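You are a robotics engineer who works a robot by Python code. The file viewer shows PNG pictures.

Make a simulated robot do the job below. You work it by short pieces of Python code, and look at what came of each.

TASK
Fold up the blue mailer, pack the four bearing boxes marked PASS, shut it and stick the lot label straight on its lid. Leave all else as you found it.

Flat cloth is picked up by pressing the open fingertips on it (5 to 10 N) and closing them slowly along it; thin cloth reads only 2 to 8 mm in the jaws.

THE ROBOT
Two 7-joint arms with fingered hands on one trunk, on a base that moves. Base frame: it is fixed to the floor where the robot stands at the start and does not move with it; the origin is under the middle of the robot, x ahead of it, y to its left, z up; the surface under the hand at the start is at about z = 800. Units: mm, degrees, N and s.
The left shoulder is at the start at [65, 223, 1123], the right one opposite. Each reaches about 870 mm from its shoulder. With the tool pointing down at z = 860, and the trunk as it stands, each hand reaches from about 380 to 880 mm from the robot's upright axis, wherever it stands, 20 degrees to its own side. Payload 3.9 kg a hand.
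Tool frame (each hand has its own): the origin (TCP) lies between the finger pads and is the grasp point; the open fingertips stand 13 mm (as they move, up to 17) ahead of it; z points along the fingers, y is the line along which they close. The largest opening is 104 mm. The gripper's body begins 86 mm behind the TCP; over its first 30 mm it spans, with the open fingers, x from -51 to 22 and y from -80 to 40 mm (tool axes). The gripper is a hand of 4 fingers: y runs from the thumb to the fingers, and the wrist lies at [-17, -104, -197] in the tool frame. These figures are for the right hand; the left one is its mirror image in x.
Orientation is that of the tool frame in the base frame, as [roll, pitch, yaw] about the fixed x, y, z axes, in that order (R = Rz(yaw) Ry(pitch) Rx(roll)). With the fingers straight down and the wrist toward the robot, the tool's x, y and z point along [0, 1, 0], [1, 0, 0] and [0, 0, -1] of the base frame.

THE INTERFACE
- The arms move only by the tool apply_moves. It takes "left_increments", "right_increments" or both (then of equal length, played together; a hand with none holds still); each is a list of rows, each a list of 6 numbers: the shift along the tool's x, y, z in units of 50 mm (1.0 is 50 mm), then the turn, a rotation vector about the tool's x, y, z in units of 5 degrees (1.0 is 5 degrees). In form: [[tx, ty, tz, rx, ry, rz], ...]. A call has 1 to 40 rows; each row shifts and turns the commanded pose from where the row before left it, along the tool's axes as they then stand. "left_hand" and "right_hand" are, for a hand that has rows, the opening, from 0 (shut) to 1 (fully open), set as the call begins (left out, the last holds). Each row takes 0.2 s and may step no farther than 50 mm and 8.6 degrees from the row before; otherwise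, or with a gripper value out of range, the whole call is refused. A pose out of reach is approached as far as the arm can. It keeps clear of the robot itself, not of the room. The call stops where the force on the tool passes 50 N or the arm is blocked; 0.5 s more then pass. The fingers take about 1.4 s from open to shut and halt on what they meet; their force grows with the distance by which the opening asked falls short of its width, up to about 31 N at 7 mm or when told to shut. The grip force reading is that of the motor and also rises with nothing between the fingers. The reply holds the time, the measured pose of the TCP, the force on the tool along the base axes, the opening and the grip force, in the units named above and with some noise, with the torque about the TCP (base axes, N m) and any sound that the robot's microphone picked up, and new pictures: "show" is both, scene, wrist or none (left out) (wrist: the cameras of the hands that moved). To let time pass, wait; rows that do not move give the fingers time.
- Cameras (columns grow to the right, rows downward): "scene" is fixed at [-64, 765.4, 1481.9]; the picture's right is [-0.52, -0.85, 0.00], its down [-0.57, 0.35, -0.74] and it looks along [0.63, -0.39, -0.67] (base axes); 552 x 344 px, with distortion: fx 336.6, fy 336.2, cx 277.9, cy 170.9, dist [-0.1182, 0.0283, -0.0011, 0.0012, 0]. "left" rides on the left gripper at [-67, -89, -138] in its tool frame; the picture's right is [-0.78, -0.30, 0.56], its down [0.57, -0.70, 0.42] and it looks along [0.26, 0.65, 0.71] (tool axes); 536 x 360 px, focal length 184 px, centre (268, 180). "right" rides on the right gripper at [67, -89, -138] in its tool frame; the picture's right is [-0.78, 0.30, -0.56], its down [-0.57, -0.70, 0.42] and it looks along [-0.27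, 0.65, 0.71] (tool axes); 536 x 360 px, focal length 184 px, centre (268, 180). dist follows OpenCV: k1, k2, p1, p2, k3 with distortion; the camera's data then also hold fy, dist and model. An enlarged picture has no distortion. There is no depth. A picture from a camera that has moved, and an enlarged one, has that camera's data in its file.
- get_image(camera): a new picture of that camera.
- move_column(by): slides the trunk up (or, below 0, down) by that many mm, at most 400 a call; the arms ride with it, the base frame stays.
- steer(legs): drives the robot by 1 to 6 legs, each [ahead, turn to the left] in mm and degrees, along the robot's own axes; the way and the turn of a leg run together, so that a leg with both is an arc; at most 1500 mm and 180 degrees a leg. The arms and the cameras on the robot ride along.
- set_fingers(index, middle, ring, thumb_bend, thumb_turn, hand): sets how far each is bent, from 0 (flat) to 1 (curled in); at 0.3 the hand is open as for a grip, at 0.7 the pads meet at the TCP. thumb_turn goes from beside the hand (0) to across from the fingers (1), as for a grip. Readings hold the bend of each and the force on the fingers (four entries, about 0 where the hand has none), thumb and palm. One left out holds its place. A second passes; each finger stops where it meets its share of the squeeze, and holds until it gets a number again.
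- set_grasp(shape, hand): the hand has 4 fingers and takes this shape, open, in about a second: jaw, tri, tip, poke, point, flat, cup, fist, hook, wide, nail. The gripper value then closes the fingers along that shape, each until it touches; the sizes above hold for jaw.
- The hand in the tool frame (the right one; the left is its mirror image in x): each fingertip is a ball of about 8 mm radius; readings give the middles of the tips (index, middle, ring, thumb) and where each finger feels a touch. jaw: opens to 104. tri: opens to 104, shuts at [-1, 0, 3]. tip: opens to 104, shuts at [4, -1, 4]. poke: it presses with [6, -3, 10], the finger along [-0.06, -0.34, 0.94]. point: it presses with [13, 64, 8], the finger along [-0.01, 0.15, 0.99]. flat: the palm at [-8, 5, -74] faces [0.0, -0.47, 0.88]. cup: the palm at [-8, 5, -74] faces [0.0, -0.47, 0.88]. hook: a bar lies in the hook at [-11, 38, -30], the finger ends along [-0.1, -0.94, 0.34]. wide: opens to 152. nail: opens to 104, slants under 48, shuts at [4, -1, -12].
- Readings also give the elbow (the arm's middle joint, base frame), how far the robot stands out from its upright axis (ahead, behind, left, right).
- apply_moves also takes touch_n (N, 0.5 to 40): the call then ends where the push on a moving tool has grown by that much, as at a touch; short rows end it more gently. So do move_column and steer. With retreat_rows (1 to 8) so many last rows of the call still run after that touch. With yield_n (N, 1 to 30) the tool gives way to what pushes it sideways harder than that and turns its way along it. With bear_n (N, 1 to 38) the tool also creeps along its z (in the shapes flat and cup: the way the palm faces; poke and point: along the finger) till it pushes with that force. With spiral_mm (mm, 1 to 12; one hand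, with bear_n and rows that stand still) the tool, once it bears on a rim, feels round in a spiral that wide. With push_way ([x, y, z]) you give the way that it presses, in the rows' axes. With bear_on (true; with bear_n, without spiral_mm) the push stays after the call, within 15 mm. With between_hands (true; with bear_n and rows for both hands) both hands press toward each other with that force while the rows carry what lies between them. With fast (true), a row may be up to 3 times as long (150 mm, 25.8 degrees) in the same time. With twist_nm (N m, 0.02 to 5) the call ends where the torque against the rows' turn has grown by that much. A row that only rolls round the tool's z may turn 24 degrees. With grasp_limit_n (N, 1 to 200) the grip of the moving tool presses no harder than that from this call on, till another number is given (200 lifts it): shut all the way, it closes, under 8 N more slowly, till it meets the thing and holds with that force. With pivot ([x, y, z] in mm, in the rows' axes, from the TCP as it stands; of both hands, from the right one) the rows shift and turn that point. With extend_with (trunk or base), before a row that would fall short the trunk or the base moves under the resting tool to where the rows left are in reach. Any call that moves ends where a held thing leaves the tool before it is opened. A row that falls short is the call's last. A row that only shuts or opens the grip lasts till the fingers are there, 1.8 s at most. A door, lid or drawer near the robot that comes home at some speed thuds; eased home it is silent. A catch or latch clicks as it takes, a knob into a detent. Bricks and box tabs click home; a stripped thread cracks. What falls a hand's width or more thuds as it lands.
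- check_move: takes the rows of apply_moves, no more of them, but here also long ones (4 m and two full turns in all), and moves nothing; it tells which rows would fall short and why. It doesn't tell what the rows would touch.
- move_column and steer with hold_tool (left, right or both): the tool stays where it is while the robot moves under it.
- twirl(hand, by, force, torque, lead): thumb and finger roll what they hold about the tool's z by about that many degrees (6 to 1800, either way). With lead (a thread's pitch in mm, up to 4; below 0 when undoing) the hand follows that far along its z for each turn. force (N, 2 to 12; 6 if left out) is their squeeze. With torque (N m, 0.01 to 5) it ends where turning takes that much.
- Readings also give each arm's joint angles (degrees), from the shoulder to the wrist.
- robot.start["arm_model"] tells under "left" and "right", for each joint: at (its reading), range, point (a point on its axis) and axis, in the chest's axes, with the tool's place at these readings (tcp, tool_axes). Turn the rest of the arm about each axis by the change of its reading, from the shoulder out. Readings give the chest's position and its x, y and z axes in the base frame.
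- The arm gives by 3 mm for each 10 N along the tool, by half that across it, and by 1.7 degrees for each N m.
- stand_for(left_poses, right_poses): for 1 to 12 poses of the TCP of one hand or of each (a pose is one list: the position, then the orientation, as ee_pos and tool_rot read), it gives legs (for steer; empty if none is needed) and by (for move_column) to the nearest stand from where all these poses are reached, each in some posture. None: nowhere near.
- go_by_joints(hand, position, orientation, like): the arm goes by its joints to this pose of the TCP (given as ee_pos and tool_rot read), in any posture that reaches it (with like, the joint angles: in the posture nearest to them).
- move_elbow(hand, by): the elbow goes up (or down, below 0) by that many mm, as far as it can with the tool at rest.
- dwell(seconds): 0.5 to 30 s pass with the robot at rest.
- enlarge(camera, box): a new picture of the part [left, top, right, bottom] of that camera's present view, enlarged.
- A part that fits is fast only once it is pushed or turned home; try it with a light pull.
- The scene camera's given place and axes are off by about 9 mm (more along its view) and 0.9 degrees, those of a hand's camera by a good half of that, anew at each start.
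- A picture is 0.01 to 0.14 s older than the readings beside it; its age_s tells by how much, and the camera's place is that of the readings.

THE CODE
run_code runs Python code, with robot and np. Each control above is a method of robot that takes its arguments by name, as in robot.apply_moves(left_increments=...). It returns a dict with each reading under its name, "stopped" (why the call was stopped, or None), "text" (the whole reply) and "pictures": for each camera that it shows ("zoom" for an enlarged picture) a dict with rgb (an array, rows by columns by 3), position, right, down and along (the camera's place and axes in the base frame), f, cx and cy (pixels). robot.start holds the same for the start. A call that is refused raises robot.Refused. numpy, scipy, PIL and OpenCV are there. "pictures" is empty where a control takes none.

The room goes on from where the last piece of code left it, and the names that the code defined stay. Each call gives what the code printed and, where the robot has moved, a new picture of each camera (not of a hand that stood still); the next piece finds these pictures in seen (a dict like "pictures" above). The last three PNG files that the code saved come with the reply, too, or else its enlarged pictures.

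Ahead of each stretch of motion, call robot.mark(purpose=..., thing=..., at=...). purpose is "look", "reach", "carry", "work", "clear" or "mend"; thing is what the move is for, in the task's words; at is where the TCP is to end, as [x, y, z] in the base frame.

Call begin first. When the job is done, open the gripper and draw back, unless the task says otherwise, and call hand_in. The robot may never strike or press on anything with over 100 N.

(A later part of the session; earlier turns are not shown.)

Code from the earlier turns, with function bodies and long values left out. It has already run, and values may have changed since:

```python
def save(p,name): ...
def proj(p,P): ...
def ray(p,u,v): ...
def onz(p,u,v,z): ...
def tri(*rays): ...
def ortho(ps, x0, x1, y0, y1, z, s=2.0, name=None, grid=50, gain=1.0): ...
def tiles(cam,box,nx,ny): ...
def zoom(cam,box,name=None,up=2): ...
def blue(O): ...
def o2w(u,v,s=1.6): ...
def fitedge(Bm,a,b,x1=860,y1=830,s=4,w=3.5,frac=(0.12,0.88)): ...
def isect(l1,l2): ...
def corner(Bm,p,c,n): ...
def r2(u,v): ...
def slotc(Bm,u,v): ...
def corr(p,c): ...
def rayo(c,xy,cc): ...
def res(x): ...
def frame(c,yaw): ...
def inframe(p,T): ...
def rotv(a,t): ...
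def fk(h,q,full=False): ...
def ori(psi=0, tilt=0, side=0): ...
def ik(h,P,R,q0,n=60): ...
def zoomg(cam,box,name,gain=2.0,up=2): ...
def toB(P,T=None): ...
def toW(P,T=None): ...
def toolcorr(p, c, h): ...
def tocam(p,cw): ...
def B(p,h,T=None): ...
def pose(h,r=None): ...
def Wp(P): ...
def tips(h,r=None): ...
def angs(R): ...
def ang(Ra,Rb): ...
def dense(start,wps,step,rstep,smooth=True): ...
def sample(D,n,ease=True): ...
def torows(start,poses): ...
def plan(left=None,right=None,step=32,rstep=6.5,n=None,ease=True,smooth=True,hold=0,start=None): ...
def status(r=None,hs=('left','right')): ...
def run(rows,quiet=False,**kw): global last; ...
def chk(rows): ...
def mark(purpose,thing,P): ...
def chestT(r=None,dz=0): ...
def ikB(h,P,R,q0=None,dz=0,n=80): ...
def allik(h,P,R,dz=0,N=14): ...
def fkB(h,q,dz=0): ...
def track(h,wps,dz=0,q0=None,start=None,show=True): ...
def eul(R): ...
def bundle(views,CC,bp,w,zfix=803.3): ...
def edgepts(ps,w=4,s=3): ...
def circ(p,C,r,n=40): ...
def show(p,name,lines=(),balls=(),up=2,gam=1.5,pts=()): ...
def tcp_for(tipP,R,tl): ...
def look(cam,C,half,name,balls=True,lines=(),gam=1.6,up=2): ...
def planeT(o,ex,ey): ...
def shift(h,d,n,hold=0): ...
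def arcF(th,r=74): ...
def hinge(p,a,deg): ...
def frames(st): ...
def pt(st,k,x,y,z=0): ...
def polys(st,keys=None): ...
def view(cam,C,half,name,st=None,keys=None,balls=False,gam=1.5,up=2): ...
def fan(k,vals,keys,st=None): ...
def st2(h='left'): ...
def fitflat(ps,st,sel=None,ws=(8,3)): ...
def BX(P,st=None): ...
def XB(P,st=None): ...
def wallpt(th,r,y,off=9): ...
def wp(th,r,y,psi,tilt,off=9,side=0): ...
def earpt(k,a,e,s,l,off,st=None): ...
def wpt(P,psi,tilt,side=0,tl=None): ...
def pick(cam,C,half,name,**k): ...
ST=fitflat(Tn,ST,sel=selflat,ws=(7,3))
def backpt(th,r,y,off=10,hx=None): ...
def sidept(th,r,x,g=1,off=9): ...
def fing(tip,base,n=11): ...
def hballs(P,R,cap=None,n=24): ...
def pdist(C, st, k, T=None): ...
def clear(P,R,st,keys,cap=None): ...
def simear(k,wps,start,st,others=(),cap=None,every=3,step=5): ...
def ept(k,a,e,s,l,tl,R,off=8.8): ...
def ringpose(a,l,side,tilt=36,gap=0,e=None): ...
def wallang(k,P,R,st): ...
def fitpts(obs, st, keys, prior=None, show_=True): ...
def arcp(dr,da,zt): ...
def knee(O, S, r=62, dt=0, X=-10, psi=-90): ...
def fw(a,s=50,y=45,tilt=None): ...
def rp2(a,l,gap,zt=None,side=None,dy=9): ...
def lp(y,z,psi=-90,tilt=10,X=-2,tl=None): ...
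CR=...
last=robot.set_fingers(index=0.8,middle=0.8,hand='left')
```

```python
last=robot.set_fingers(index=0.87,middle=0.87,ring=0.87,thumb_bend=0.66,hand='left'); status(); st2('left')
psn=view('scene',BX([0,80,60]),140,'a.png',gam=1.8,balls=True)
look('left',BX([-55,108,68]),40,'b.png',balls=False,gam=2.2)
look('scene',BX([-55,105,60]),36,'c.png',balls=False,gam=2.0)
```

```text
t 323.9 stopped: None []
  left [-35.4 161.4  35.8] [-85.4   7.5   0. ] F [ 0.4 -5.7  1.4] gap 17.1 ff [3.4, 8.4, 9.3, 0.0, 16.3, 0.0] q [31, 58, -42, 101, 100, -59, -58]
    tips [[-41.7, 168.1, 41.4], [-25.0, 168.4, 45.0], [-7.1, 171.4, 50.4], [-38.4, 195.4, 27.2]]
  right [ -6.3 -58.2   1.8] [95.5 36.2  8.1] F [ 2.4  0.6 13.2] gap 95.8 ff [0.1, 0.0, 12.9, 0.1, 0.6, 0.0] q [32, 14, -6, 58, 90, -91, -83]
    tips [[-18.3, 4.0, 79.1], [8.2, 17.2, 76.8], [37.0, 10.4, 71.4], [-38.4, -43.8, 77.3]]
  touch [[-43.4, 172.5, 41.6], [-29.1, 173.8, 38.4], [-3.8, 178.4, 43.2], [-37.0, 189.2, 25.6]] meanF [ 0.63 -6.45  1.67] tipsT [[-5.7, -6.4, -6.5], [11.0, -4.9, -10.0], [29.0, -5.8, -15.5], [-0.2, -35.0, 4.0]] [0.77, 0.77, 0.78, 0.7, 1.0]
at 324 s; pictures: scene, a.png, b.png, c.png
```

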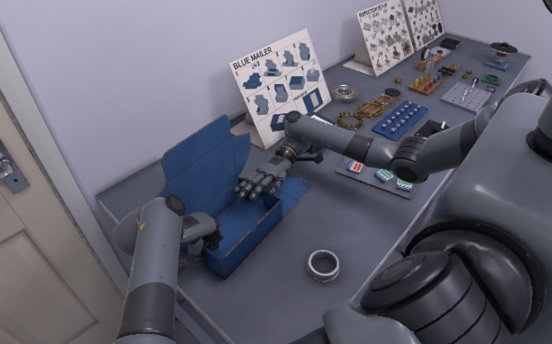

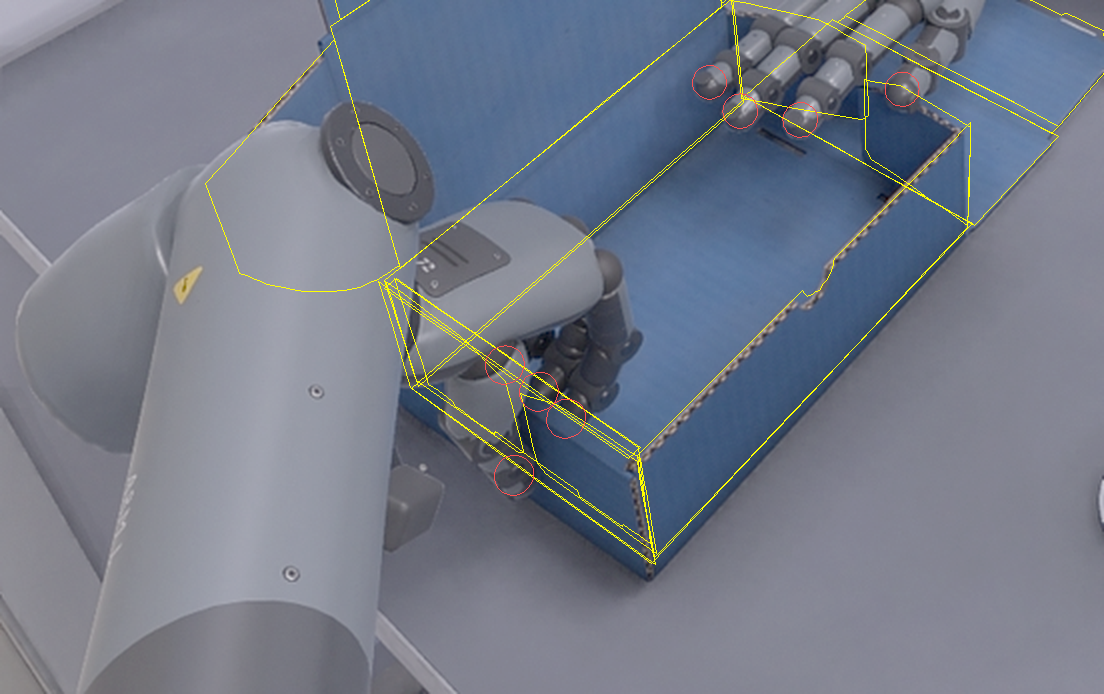

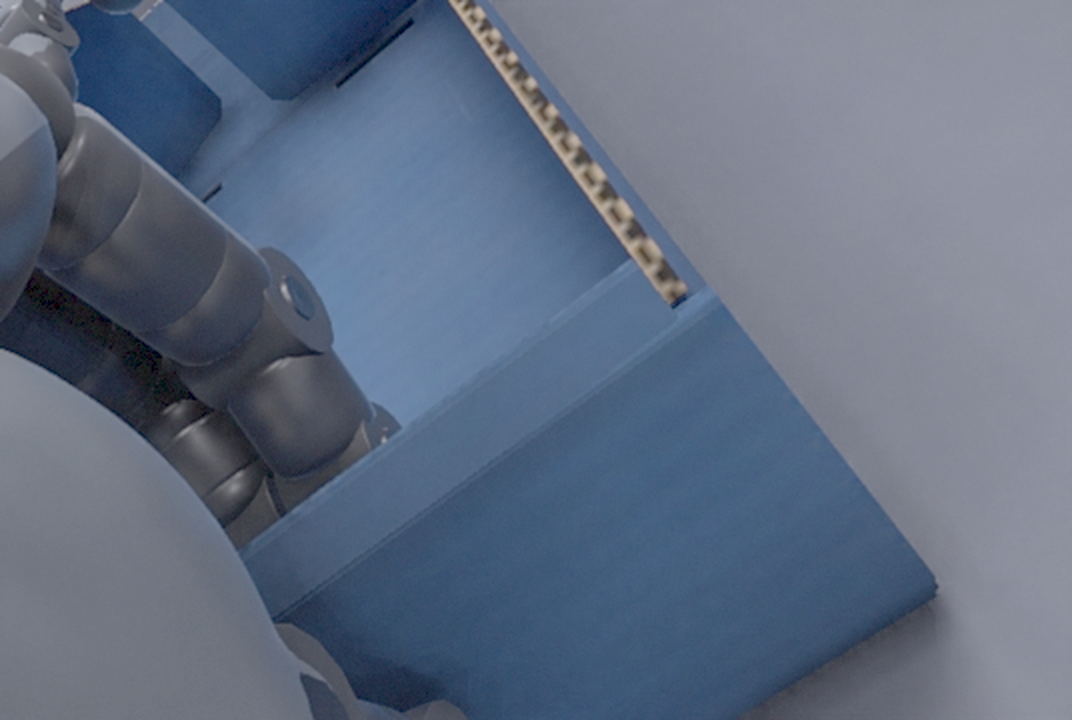

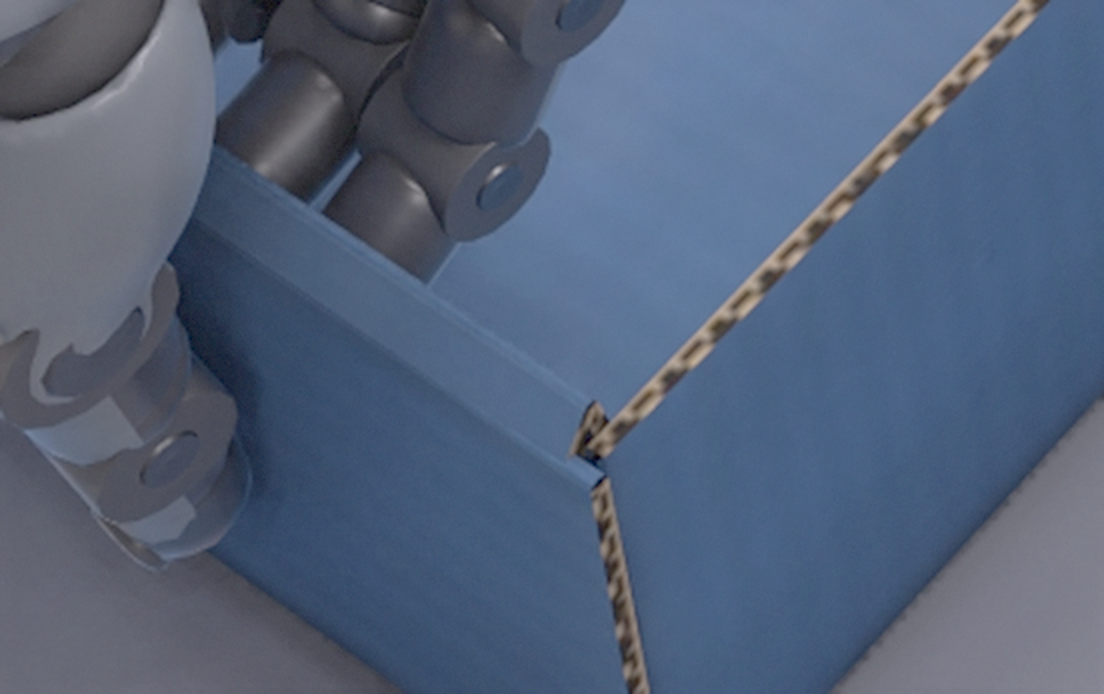

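```python
pl=look('left',BX([-65,112,72]),14,'b.png',balls=False,gam=2.2)
psn=look('scene',BX([-65,112,72]),22,'a.png',balls=False,gam=2.0)
pr=look('right',BX([0,100,30]),70,'c.png',balls=False,gam=2.4)
```

```text
at 324 s; pictures: b.png, a.png, c.png
```

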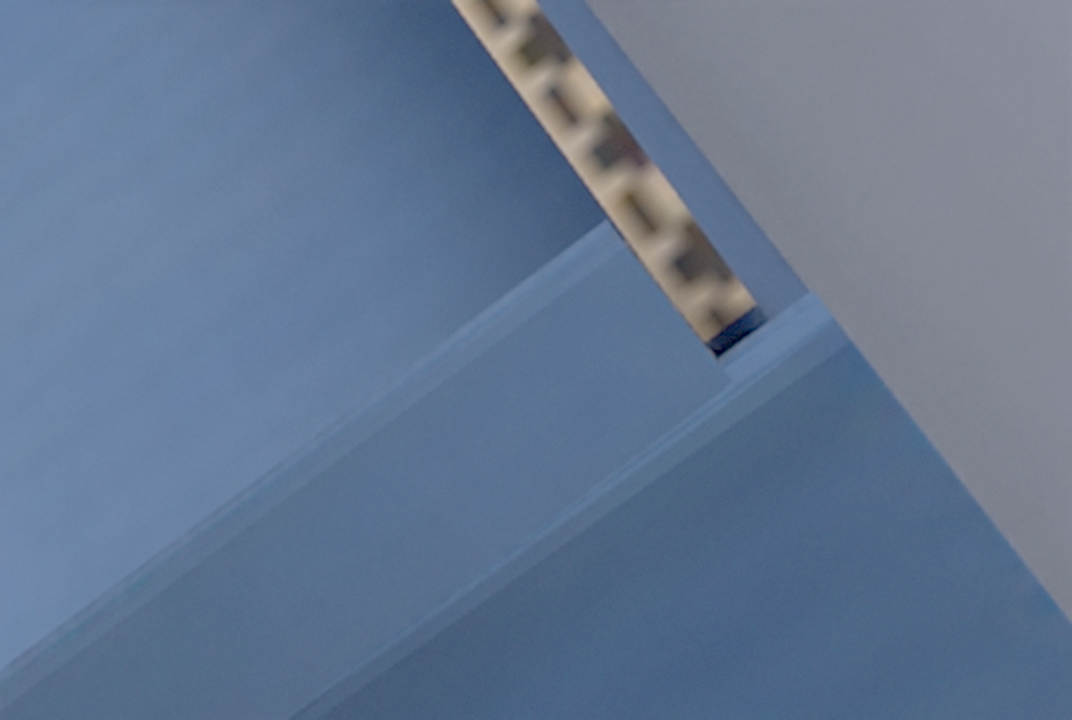

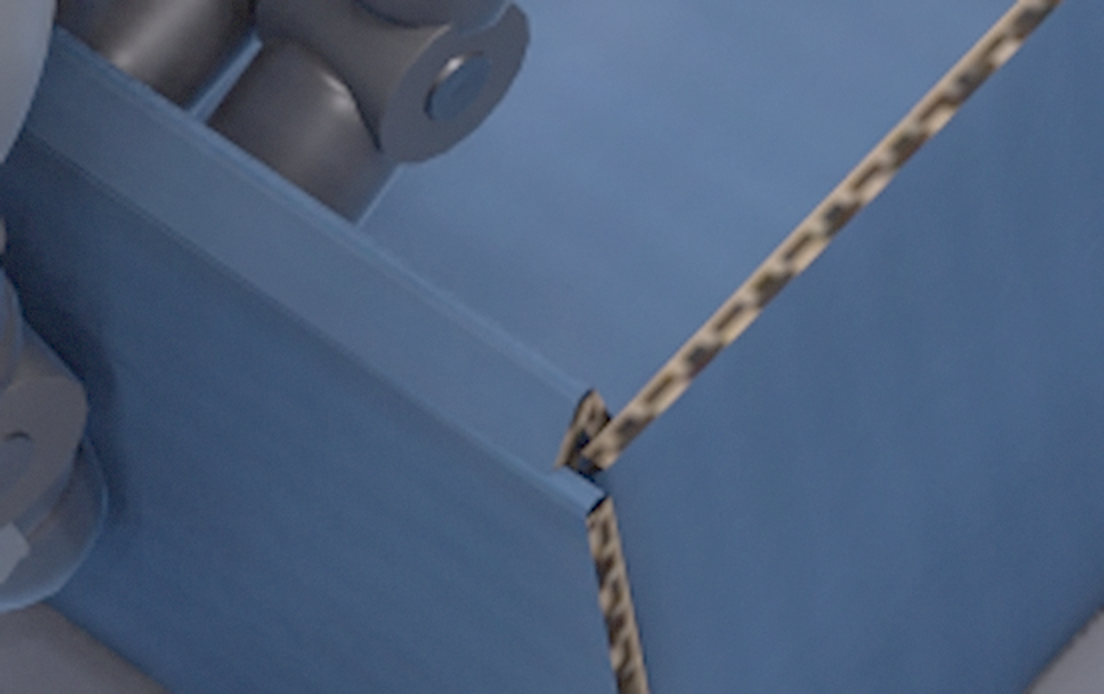

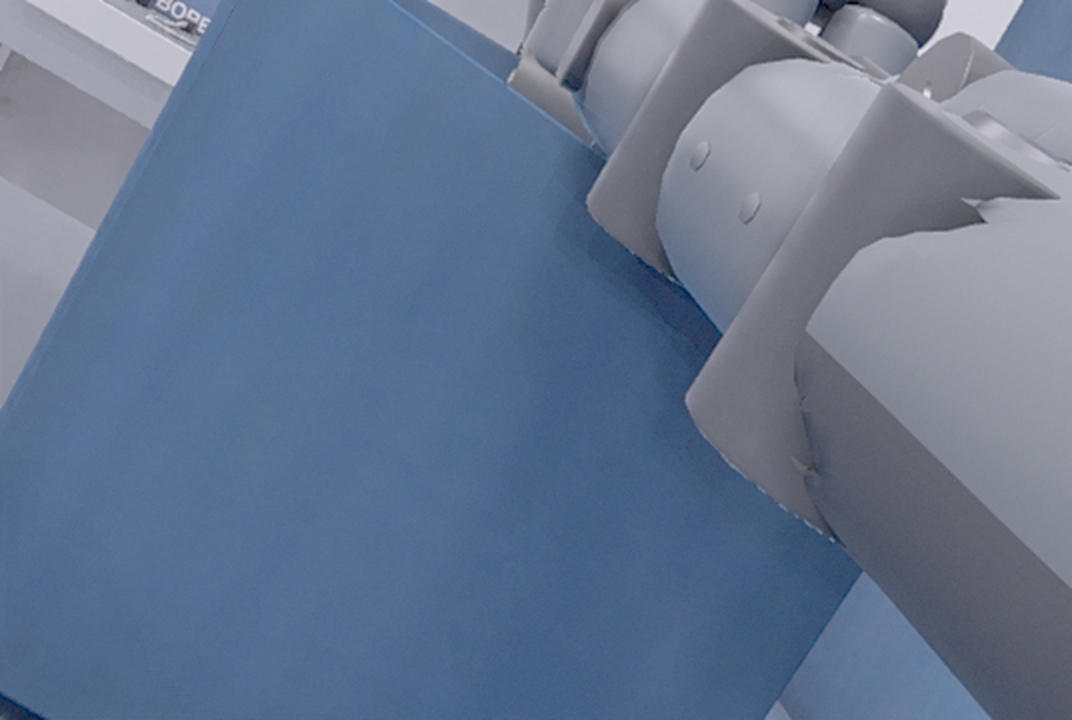

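```python
def onplane(p,uv,ax,val,st=None):
    o,d=ray(p,uv[0]/2,uv[1]/2); o2=XB(o,st); d2=XB(o+d,st)-o2; return o2+d2*(val-o2[ax])/d2[ax]
for nm,uv,x in(('S',(566,464),-70.85),('I',(594,400),-70.85),('Itop',(590,390),-70.85),('Inner',(606,420),-70.85),('Ftop',(594,462),-73.4),('Otop',(598,506),-74.9),('Olow',(632,690),-74.9)):
    print(nm,np.round(onplane(psn,uv,0,x),1))
for nm,a,b in(('I',(590,392),(608,220)),('S',(556,466),(733,380)),('F',(594,462),(733,325)),('O',(590,512),(832,318))):
    X,e=tri(ray(psn,a[0]/2,a[1]/2),ray(pl,b[0]/2,b[1]/2)); print(nm,np.round(XB(X),1),np.round(e,1))
```

```text
S [-70.8 117.4  68.1]
I [-70.8 113.8  72.1]
Itop [-70.8 114.   73.7]
Inner [-70.8 113.   68.6]
Ftop [-73.4 116.8  69.9]
Otop [-74.9 118.3  67.4]
Olow [-74.9 118.2  42.4]
I [-71.5 114.5  76.9] [1.3 1.3]
S [-71.2 118.5  70.8] [0.7 0.7]
F [-72.5 116.   70.1] [1.1 1.1]
O [-75.6 119.5  71. ] [1.2 1.2]
at 324 s; pictures: none, as the robot has not moved
```

```python
P,R=pose('left'); mark('work','left wall of the blue mailer',P+[0,-2,-13])
run(shift('left',[0.2,-2,-13],5,hold=2),touch_n=28); st2('left'); status(hs=['right'])
pl=look('left',BX([-55,108,68]),40,'b.png',balls=False,gam=2.2)
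psn=look('scene',BX([-55,105,60]),36,'a.png',balls=False,gam=2.0)
```

```text
t 325.8 stopped: None ["left joints allow a turn about the tool's z of: [150.0, -170.0]"]
  left [-34.3 158.8  32.2] [-85.2   7.    0.7] F [-0.5 -1.4 18.4] gap 17.0 ff [2.4, 9.8, 9.9, 0.0, 20.1, 0.0] q [32, 57, -42, 101, 98, -58, -57]
    tips [[-41.2, 167.1, 39.5], [-23.6, 167.4, 42.8], [-6.3, 171.5, 50.8], [-37.2, 193.7, 23.0]]
  touch [[-42.4, 173.0, 39.3], [-27.7, 174.0, 37.8], [-2.8, 178.8, 44.3], [-36.4, 189.1, 22.6]] meanF [-1.24 -1.49 18.5 ] tipsT [[-6.1, -7.9, -8.4], [11.5, -6.4, -11.4], [29.2, -8.0, -19.4], [-0.1, -35.9, 4.8]] [0.78, 0.79, 0.79, 0.7, 1.0]
t 325.8 stopped: None ["left joints allow a turn about the tool's z of: [150.0, -170.0]"]
  right [ -7.4 -59.    0.4] [95.4 36.1  9. ] F [-0.3  0.5  8.2] gap 95.8 ff [0.0, 0.0, 2.7, 0.1, 5.4, 0.0] q [33, 14, -6, 57, 90, -91, -83]
    tips [[-18.1, 3.5, 77.7], [8.3, 16.6, 74.9], [37.1, 9.6, 73.4], [-37.9, -44.1, 76.9]]
at 326 s; pictures: scene, left, b.png, a.png
```

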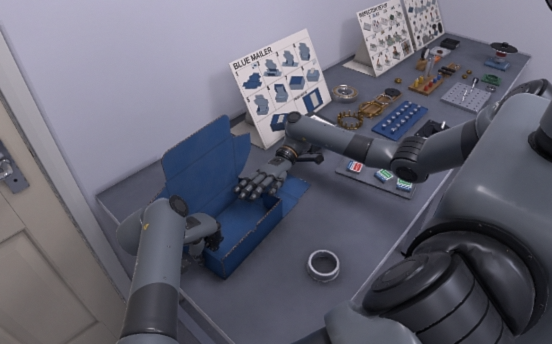

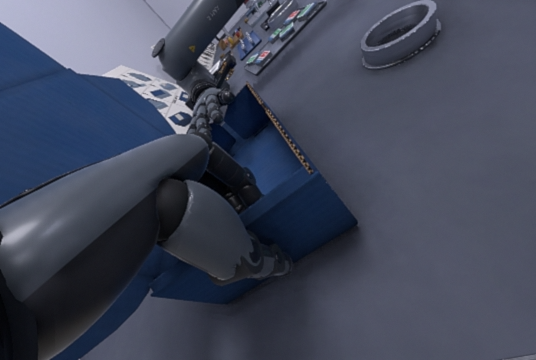

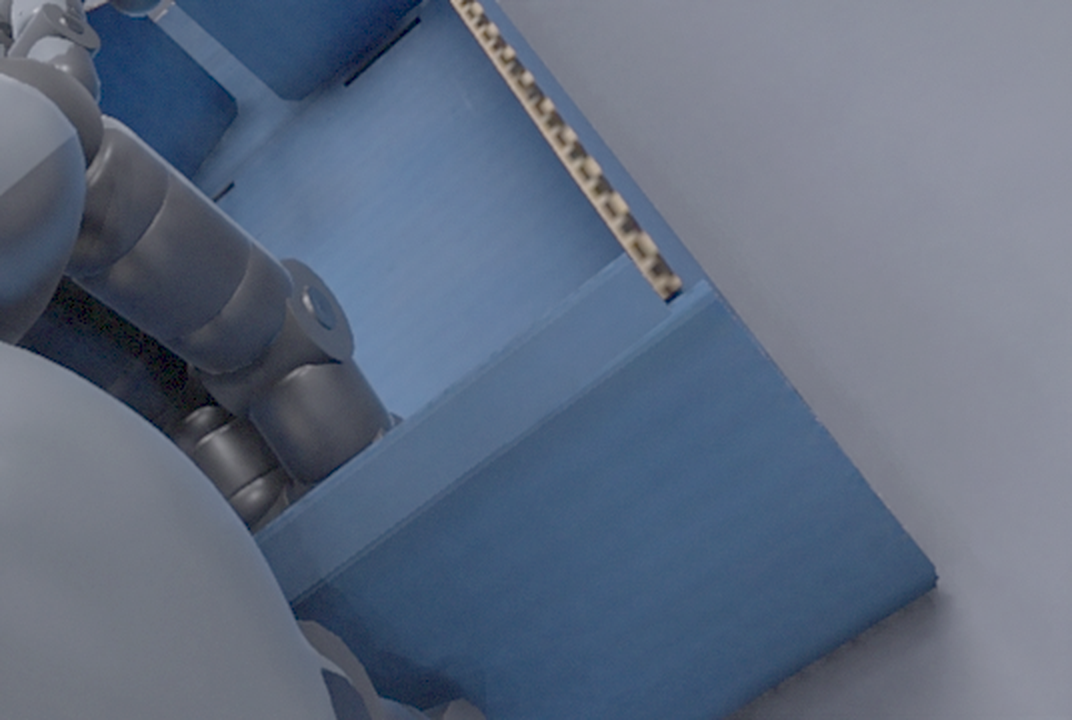

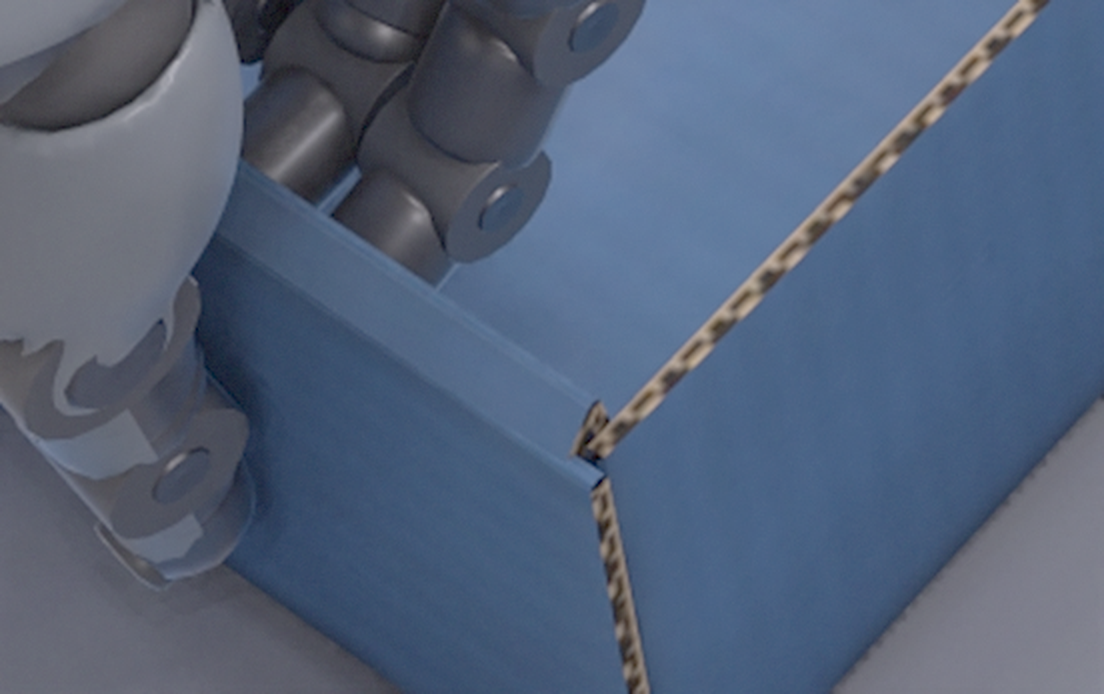

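```python
Rc=ori(-84.5,8); Pc=np.array([-35.2,160.9,23.8])   # commanded pose so far
def tp(y,z,tilt,X=-13): return (BX([X,y,z]),ori(-90+ST['yaw'],tilt))
w=[tp(103,30,5),tp(110,29,2),tp(115.5,25,0),tp(115.5,21,0)]
rows={'left_increments':torows((Pc,Rc),w)+[[0.]*6]*6}
mark('work','left wall of the blue mailer',w[-1][0])
run(rows,left_hand=0.0); st2('left'); status(hs=['right']); CL=w[-1]; print(last['left_grip_force'])
print([np.round(XB(pose('left')[0]+pose('left')[1]@np.array(t)),1) for t in last['left_touch'] if t is not None])
pl=look('left',BX([-55,108,68]),40,'b.png',balls=False,gam=2.2)
psn=look('scene',BX([-55,105,60]),36,'a.png',balls=False,gam=2.0)
view('scene',BX([0,30,60]),200,'c.png',gam=1.8,balls=True)
```

```text
t 328.4 stopped: None ["left joints allow a turn about the tool's z of: [150.0, -170.0]"]
  left [-36.  176.2  24.8] [-84.6  -0.2   0. ] F [-2.3 -4.1 10.5] gap 8.6 ff [19.4, 14.0, 0.1, 0.1, 29.6, 0.0] q [33, 59, -46, 102, 93, -60, -52]
    tips [[-42.1, 169.1, 22.9], [-24.7, 170.9, 25.1], [-5.0, 168.7, 23.5], [-37.4, 189.2, 21.5]]
  touch [[-43.0, 172.9, 23.5], [-25.0, 175.8, 24.7], None, [-37.0, 184.2, 21.8]] meanF [-2.97 -2.69 12.11] tipsT [[-6.7, 6.5, 1.8], [10.8, 6.3, -0.4], [30.2, 10.4, 1.2], [-0.1, -13.1, 3.3]] [0.72, 0.72, 0.68, 0.67, 1.0]
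t 328.4 stopped: None ["left joints allow a turn about the tool's z of: [150.0, -170.0]"]
  right [ -8.7 -56.9   0.3] [95.4 36.1  8.8] F [ 1.1 -0.1  8.8] gap 95.8 ff [0.0, 0.0, 4.9, 0.0, 4.6, 0.0] q [33, 14, -6, 58, 90, -91, -82]
    tips [[-19.6, 5.5, 77.6], [6.8, 18.7, 74.9], [35.3, 11.9, 69.9], [-40.5, -41.6, 76.1]]
30.9
[array([-19.7, 108. ,  23.5]), array([ -1.5, 109.2,  24.7]), array([-12.7, 118.6,  21.8])]
at 328 s; pictures: scene, left, b.png, a.png, c.png
```

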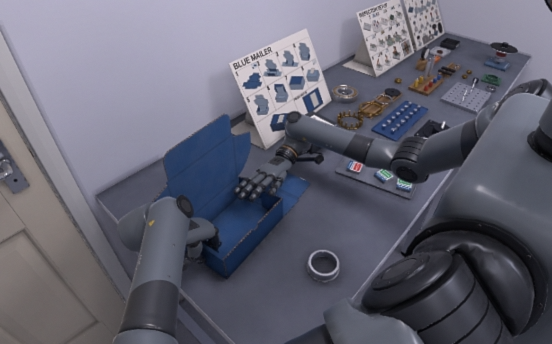

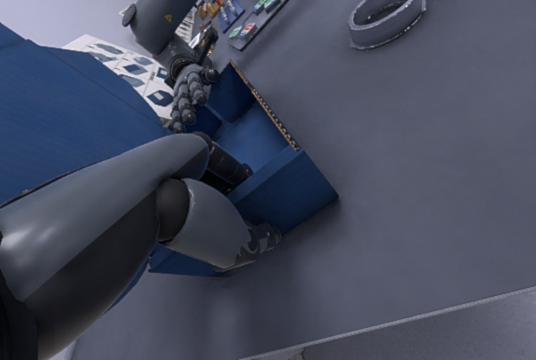

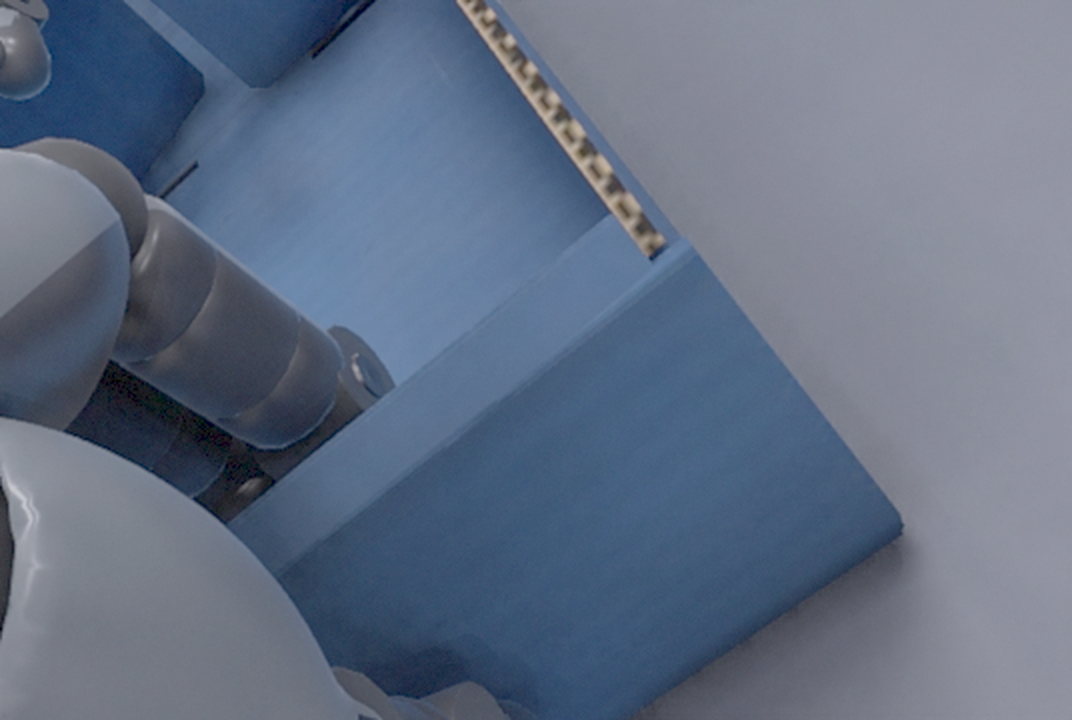

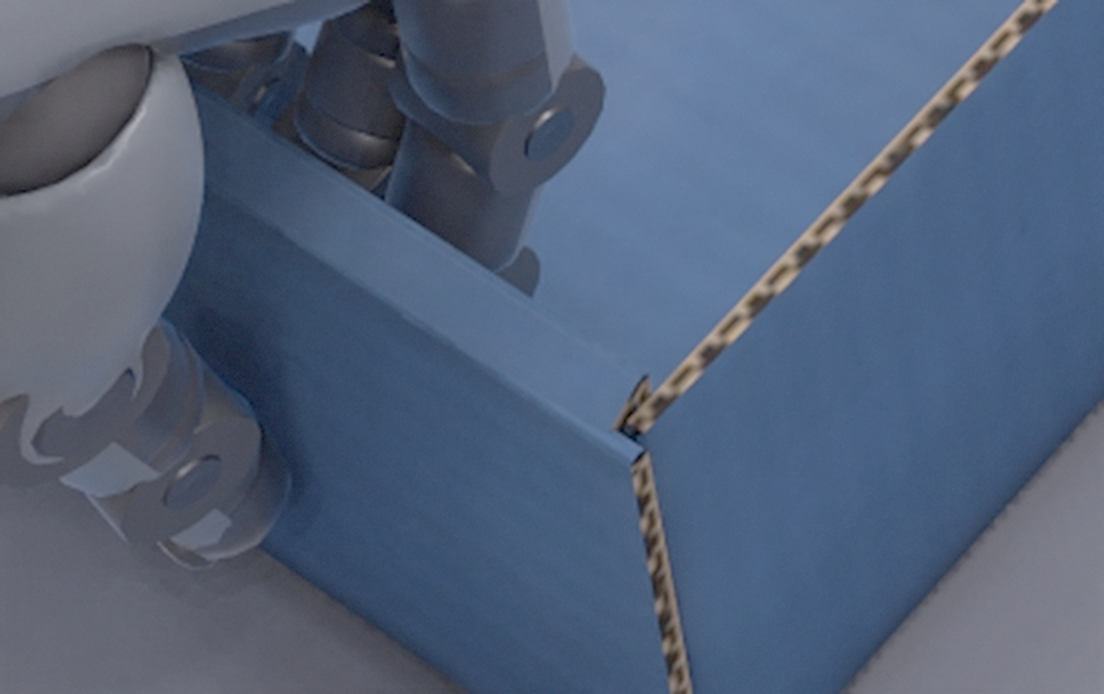

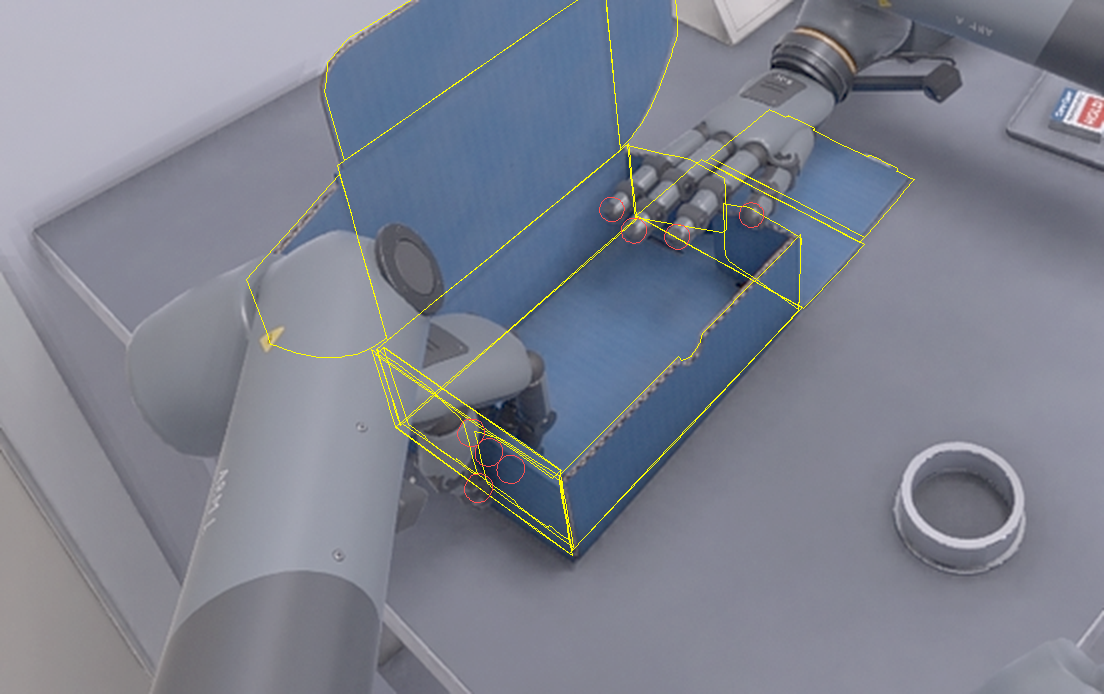

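```python
mark('work','left wall of the blue mailer',CL[0]+[0,0,-6])
run({'left_increments':[[0.]*6]*8},bear_n=33); st2('left'); status(hs=['right']); print(last['text'][-400:])
print([np.round(XB(pose('left')[0]+pose('left')[1]@np.array(t)),1) for t in last['left_touch'] if t is not None])
pl=look('left',BX([-55,108,68]),40,'b.png',balls=False,gam=2.2)
psn=look('scene',BX([-55,105,60]),36,'a.png',balls=False,gam=2.0)
```

```text
t 330.5 stopped: None ["left joints allow a turn about the tool's z of: [150.0, -170.0]"]
  left [-35.8 179.7  22.4] [-84.6   0.1   0.7] F [-8.3  3.9 31.8] gap 9.5 ff [16.8, 9.5, 4.2, 0.1, 36.2, 0.0] q [33, 58, -46, 101, 92, -59, -52]
    tips [[-42.6, 170.0, 19.5], [-23.7, 171.8, 20.3], [-5.3, 173.8, 23.8], [-37.3, 190.0, 21.8]]
  touch [[-43.0, 174.9, 19.6], [-24.0, 176.9, 21.0], [-5.3, 179.5, 23.9], [-37.2, 184.4, 21.6]] meanF [-6.94  2.22 29.64] tipsT [[-7.7, 9.0, 2.8], [11.3, 9.0, 2.2], [29.9, 8.7, -1.1], [-0.5, -10.4, 0.5]] [0.71, 0.7, 0.7, 0.66, 1.0]
t 330.5 stopped: None ["left joints allow a turn about the tool's z of: [150.0, -170.0]"]
  right [ -9.4 -56.8   0.9] [95.5 35.9  8.6] F [2.1 0.  9.2] gap 95.8 ff [0.0, 0.0, 7.5, 0.0, 1.5, 0.1] q [33, 14, -6, 57, 90, -91, -83]
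    tips [[-20.8, 5.9, 77.9], [5.6, 19.1, 75.3], [34.2, 12.0, 72.1], [-40.5, -41.4, 76.6]]
 [32.8, 13.8, -5.7, 57.3, 90.4, -91.1, -82.8]
right_elbow: [289.8, 182.8, 991.2]
left joints allow a turn about the tool's z of: [150.0, -170.0]
trunk travel left (down, up): [-665.0, 275.0]
robot x, y, heading: [-40.2, 358.4, 18.1]
stands out: [638.0, 240.0, 519.0, 332.0]
chest position: [-46.9, 355.2, 1212.0]
chest axes: [[0.9499, 0.3124, 0.0054], [-0.3124, 0.95, 0.0003], [-0.005, -0.0019, 1.0]]
[array([-19.5, 110. ,  19.6]), array([ -0.5, 110.2,  21. ]), array([ 18.4, 110.9,  23.9]), array([-12.8, 118.9,  21.6])]
at 331 s; pictures: scene, b.png, a.png
```

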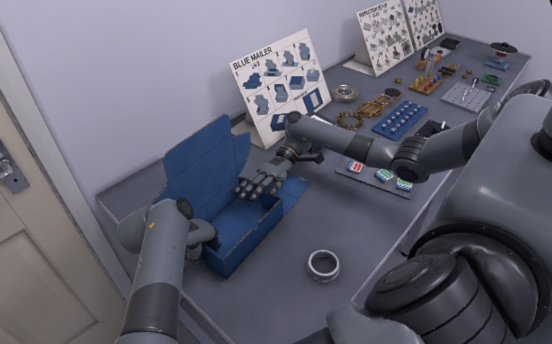

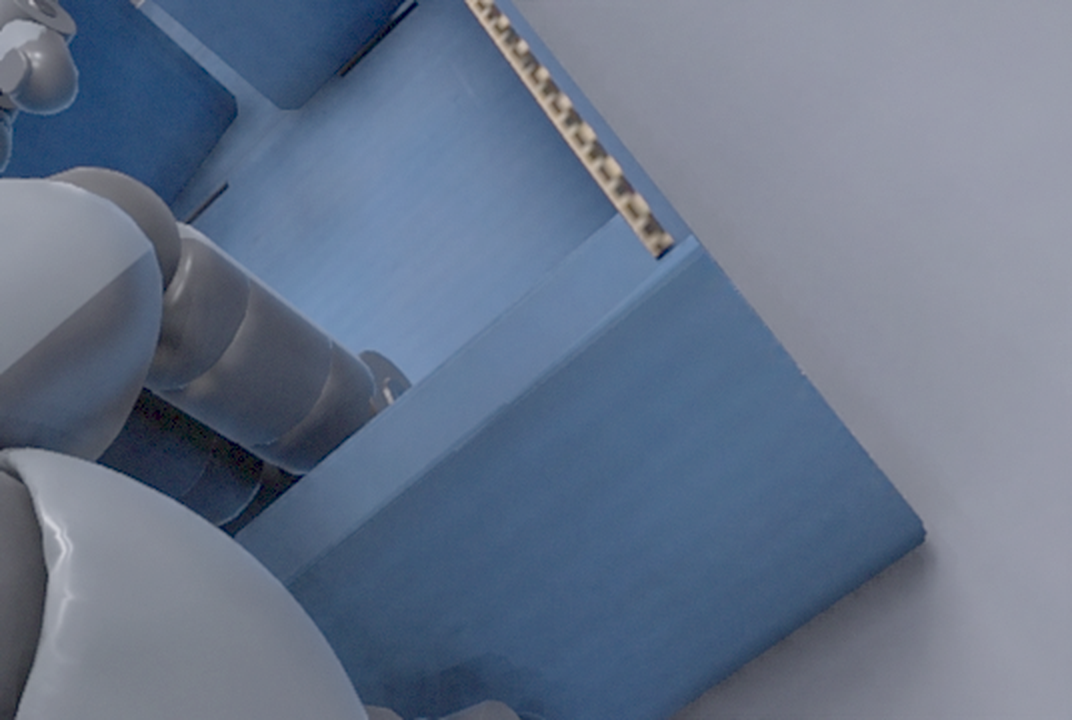

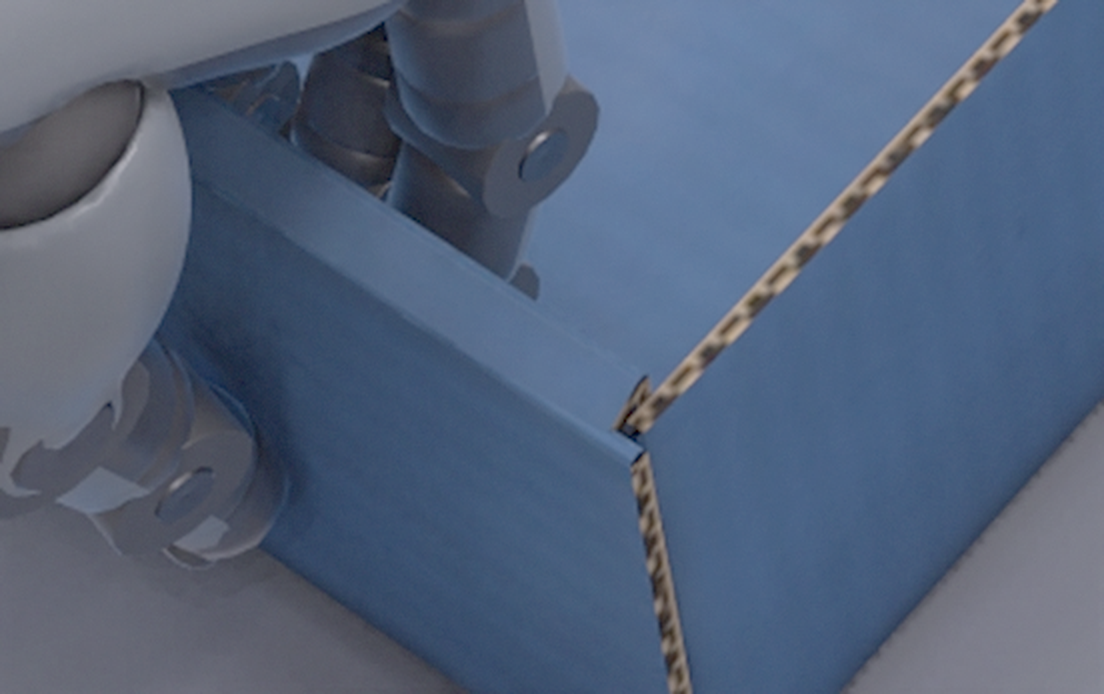

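```python
P,R=CR
w=[(P+[0,3,22],R)]
mark('clear','right ears of the blue mailer',w[-1][0])
run(plan(right=w,n=3,ease=False,hold=1,start={'right':CR})); status(hs=['left']); st2('left')
print([k for k in last.keys() if not k.startswith(('left_','right_'))])
psn=view('scene',BX([0,30,60]),200,'a.png',gam=1.8,balls=True)
pr=view('right',BX([0,0,45]),110,'b.png',gam=2.0,balls=False)
```

```text
t 332.3 stopped: None ["right joints allow a turn about the tool's z of: [150.0, -30.0]"]
  right [ -9.4 -54.   17.9] [95.6 35.9  9.1] F [0.4 0.2 0.4] gap 95.8 ff [0.0, 0.0, 0.1, 0.0, 0.0, 0.0] q [32, 14, -6, 62, 90, -91, -79]
    tips [[-20.2, 8.6, 95.0], [6.2, 21.9, 92.1], [32.8, 14.3, 81.6], [-41.8, -39.3, 94.4]]
t 332.3 stopped: None ["right joints allow a turn about the tool's z of: [150.0, -30.0]"]
  left [-35.7 179.7  22.3] [-84.7  -0.    0.6] F [-7.1  4.3 32.1] gap 9.5 ff [16.7, 9.4, 4.2, 0.0, 36.0, 0.0] q [33, 58, -45, 102, 92, -59, -52]
    tips [[-42.6, 170.0, 19.4], [-23.6, 171.8, 20.2], [-5.2, 173.8, 23.7], [-37.2, 190.0, 21.8]]
  touch [[-43.7, 174.9, 19.7], [-24.1, 176.8, 20.2], [-6.4, 178.9, 24.2], [-35.9, 184.9, 20.9]] meanF None tipsT [[-7.7, 9.0, 2.8], [11.3, 9.0, 2.2], [29.9, 8.7, -1.1], [-0.5, -10.4, 0.5]] [0.71, 0.7, 0.7, 0.66, 1.0]
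['stopped', 'text', 'time', "right joints allow a turn about the tool's z of", 'trunk travel left (down, up)', 'robot x, y, heading', 'stands out', 'chest position', 'chest axes', 'pictures']
at 332 s; pictures: scene, right, a.png, b.png
```

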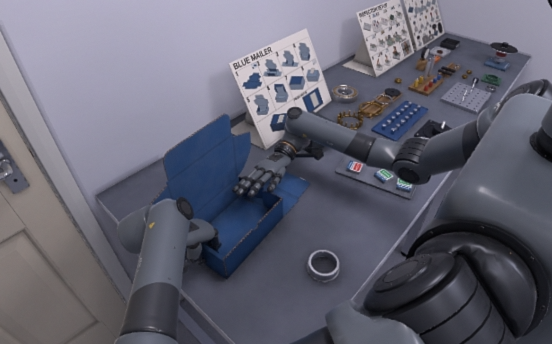

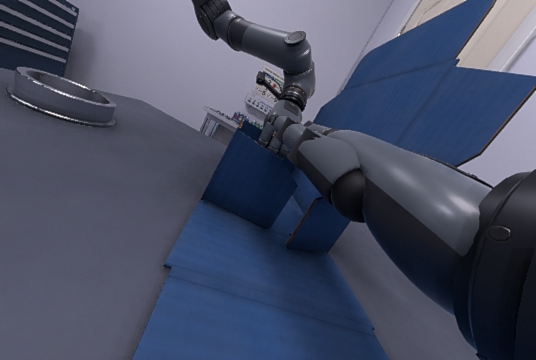

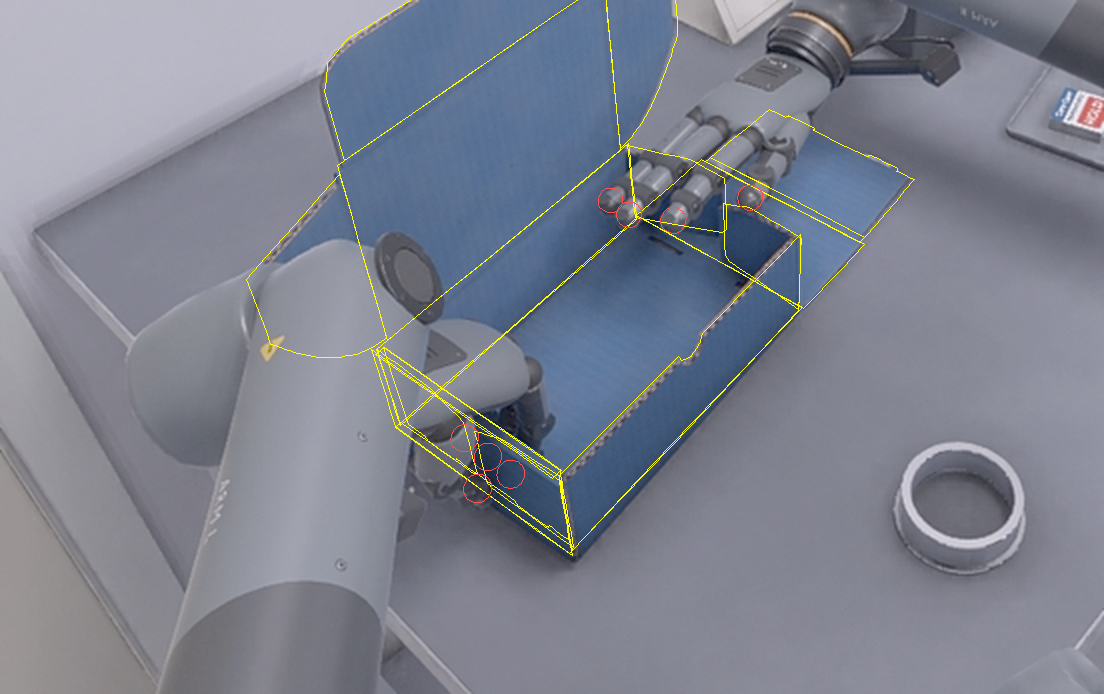

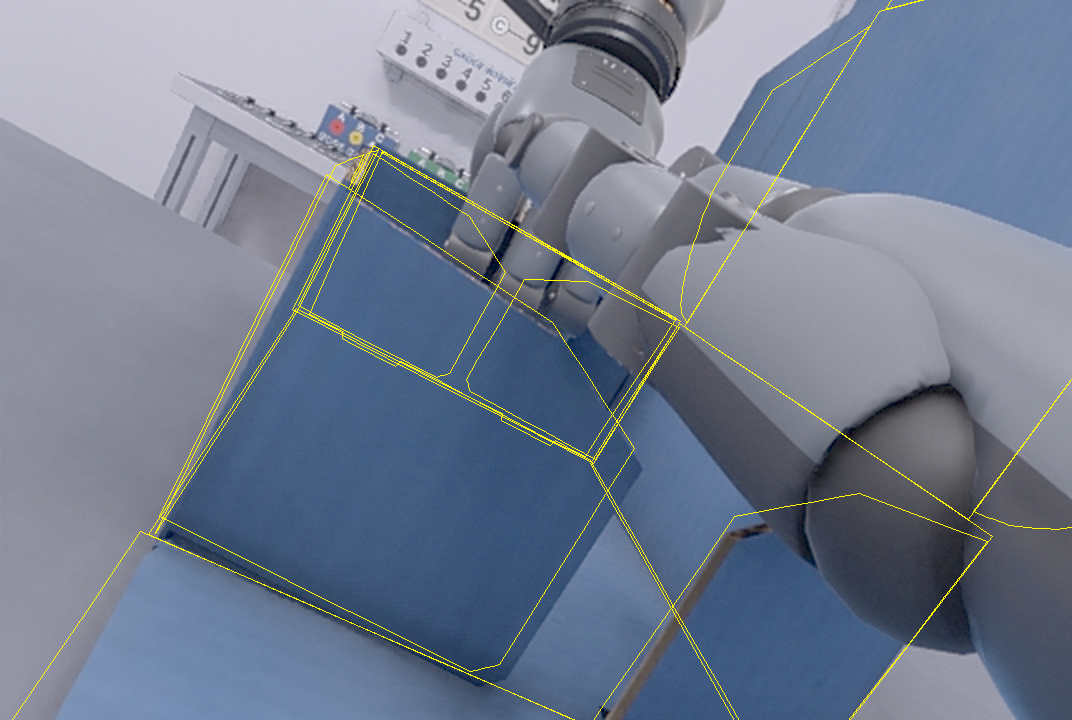

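```python
R1=ori(95.5,12,0); R2=ori(95.5,27,0)
TRp=np.array([-38.6,91.8,-27.2])   # ring finger, 7 mm behind the tip centre
mid=(tcp_for(BX([-22,-15,108]),R1,TRp),R1); prep=(tcp_for(BX([-57,111.5,100]),R2,TRp),R2)
w=[mid,(tcp_for(BX([-57,50,108]),R2,TRp),R2),prep,(prep[0]-[0,0,35],R2)]
track('right',w); r=chk(plan(right=w))
rows=plan(right=[mid],step=30); mark('reach','top of the left wall of the blue mailer',prep[0]); run(rows)
pr=view('right',BX([0,105,25]),80,'b.png',gam=2.4,balls=False,keys=['base'])
```

```text
right end q [22, 22, -42, 95, 85, -57, -62] worst margin 27 err 0.0 elbow [-352. -300.  164.]
every row is in reach
right fingertips at the last pose, as now bent (base frame): [[307.0, 648.0, 866.0], [328.0, 669.0, 866.0], [357.0, 670.0, 860.0], [302.0, 596.0, 868.0]]
t 333.6 stopped: None ["right joints allow a turn about the tool's z of: [100.0, -150.0]"]
  right [-63.3 -37.2  61.4] [95.6 12.1 -0.4] F [-0.1 -0.9  0.3] gap 95.8 ff [0.1, 0.1, 0.1, 0.0, 0.0, 0.0] q [20, 19, -19, 103, 70, -88, -57]
    tips [[-88.9, 49.2, 104.7], [-62.4, 62.1, 102.0], [-34.3, 53.0, 100.4], [-110.4, 3.3, 118.5]]
at 334 s; pictures: scene, right, b.png
```

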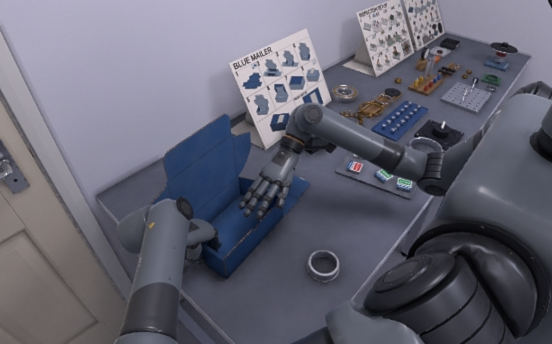

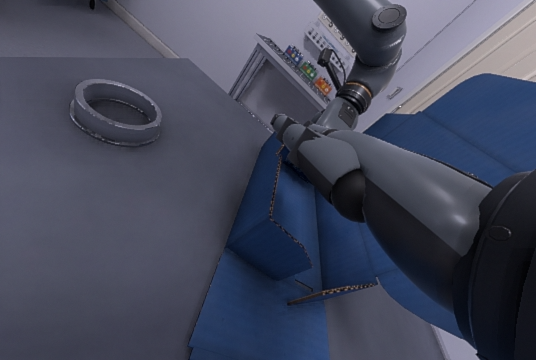

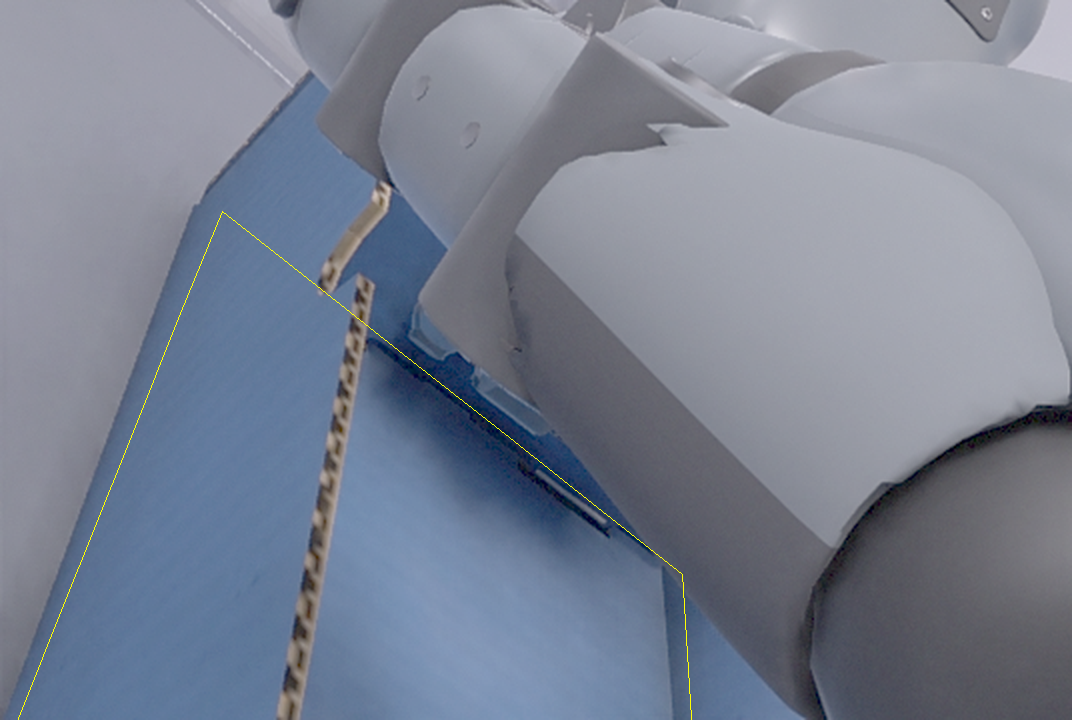

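```python
pr=look('right',BX([34,105,-3]),22,'b.png',gam=2.8,balls=False)
```

```text
at 334 s; pictures: b.png
```

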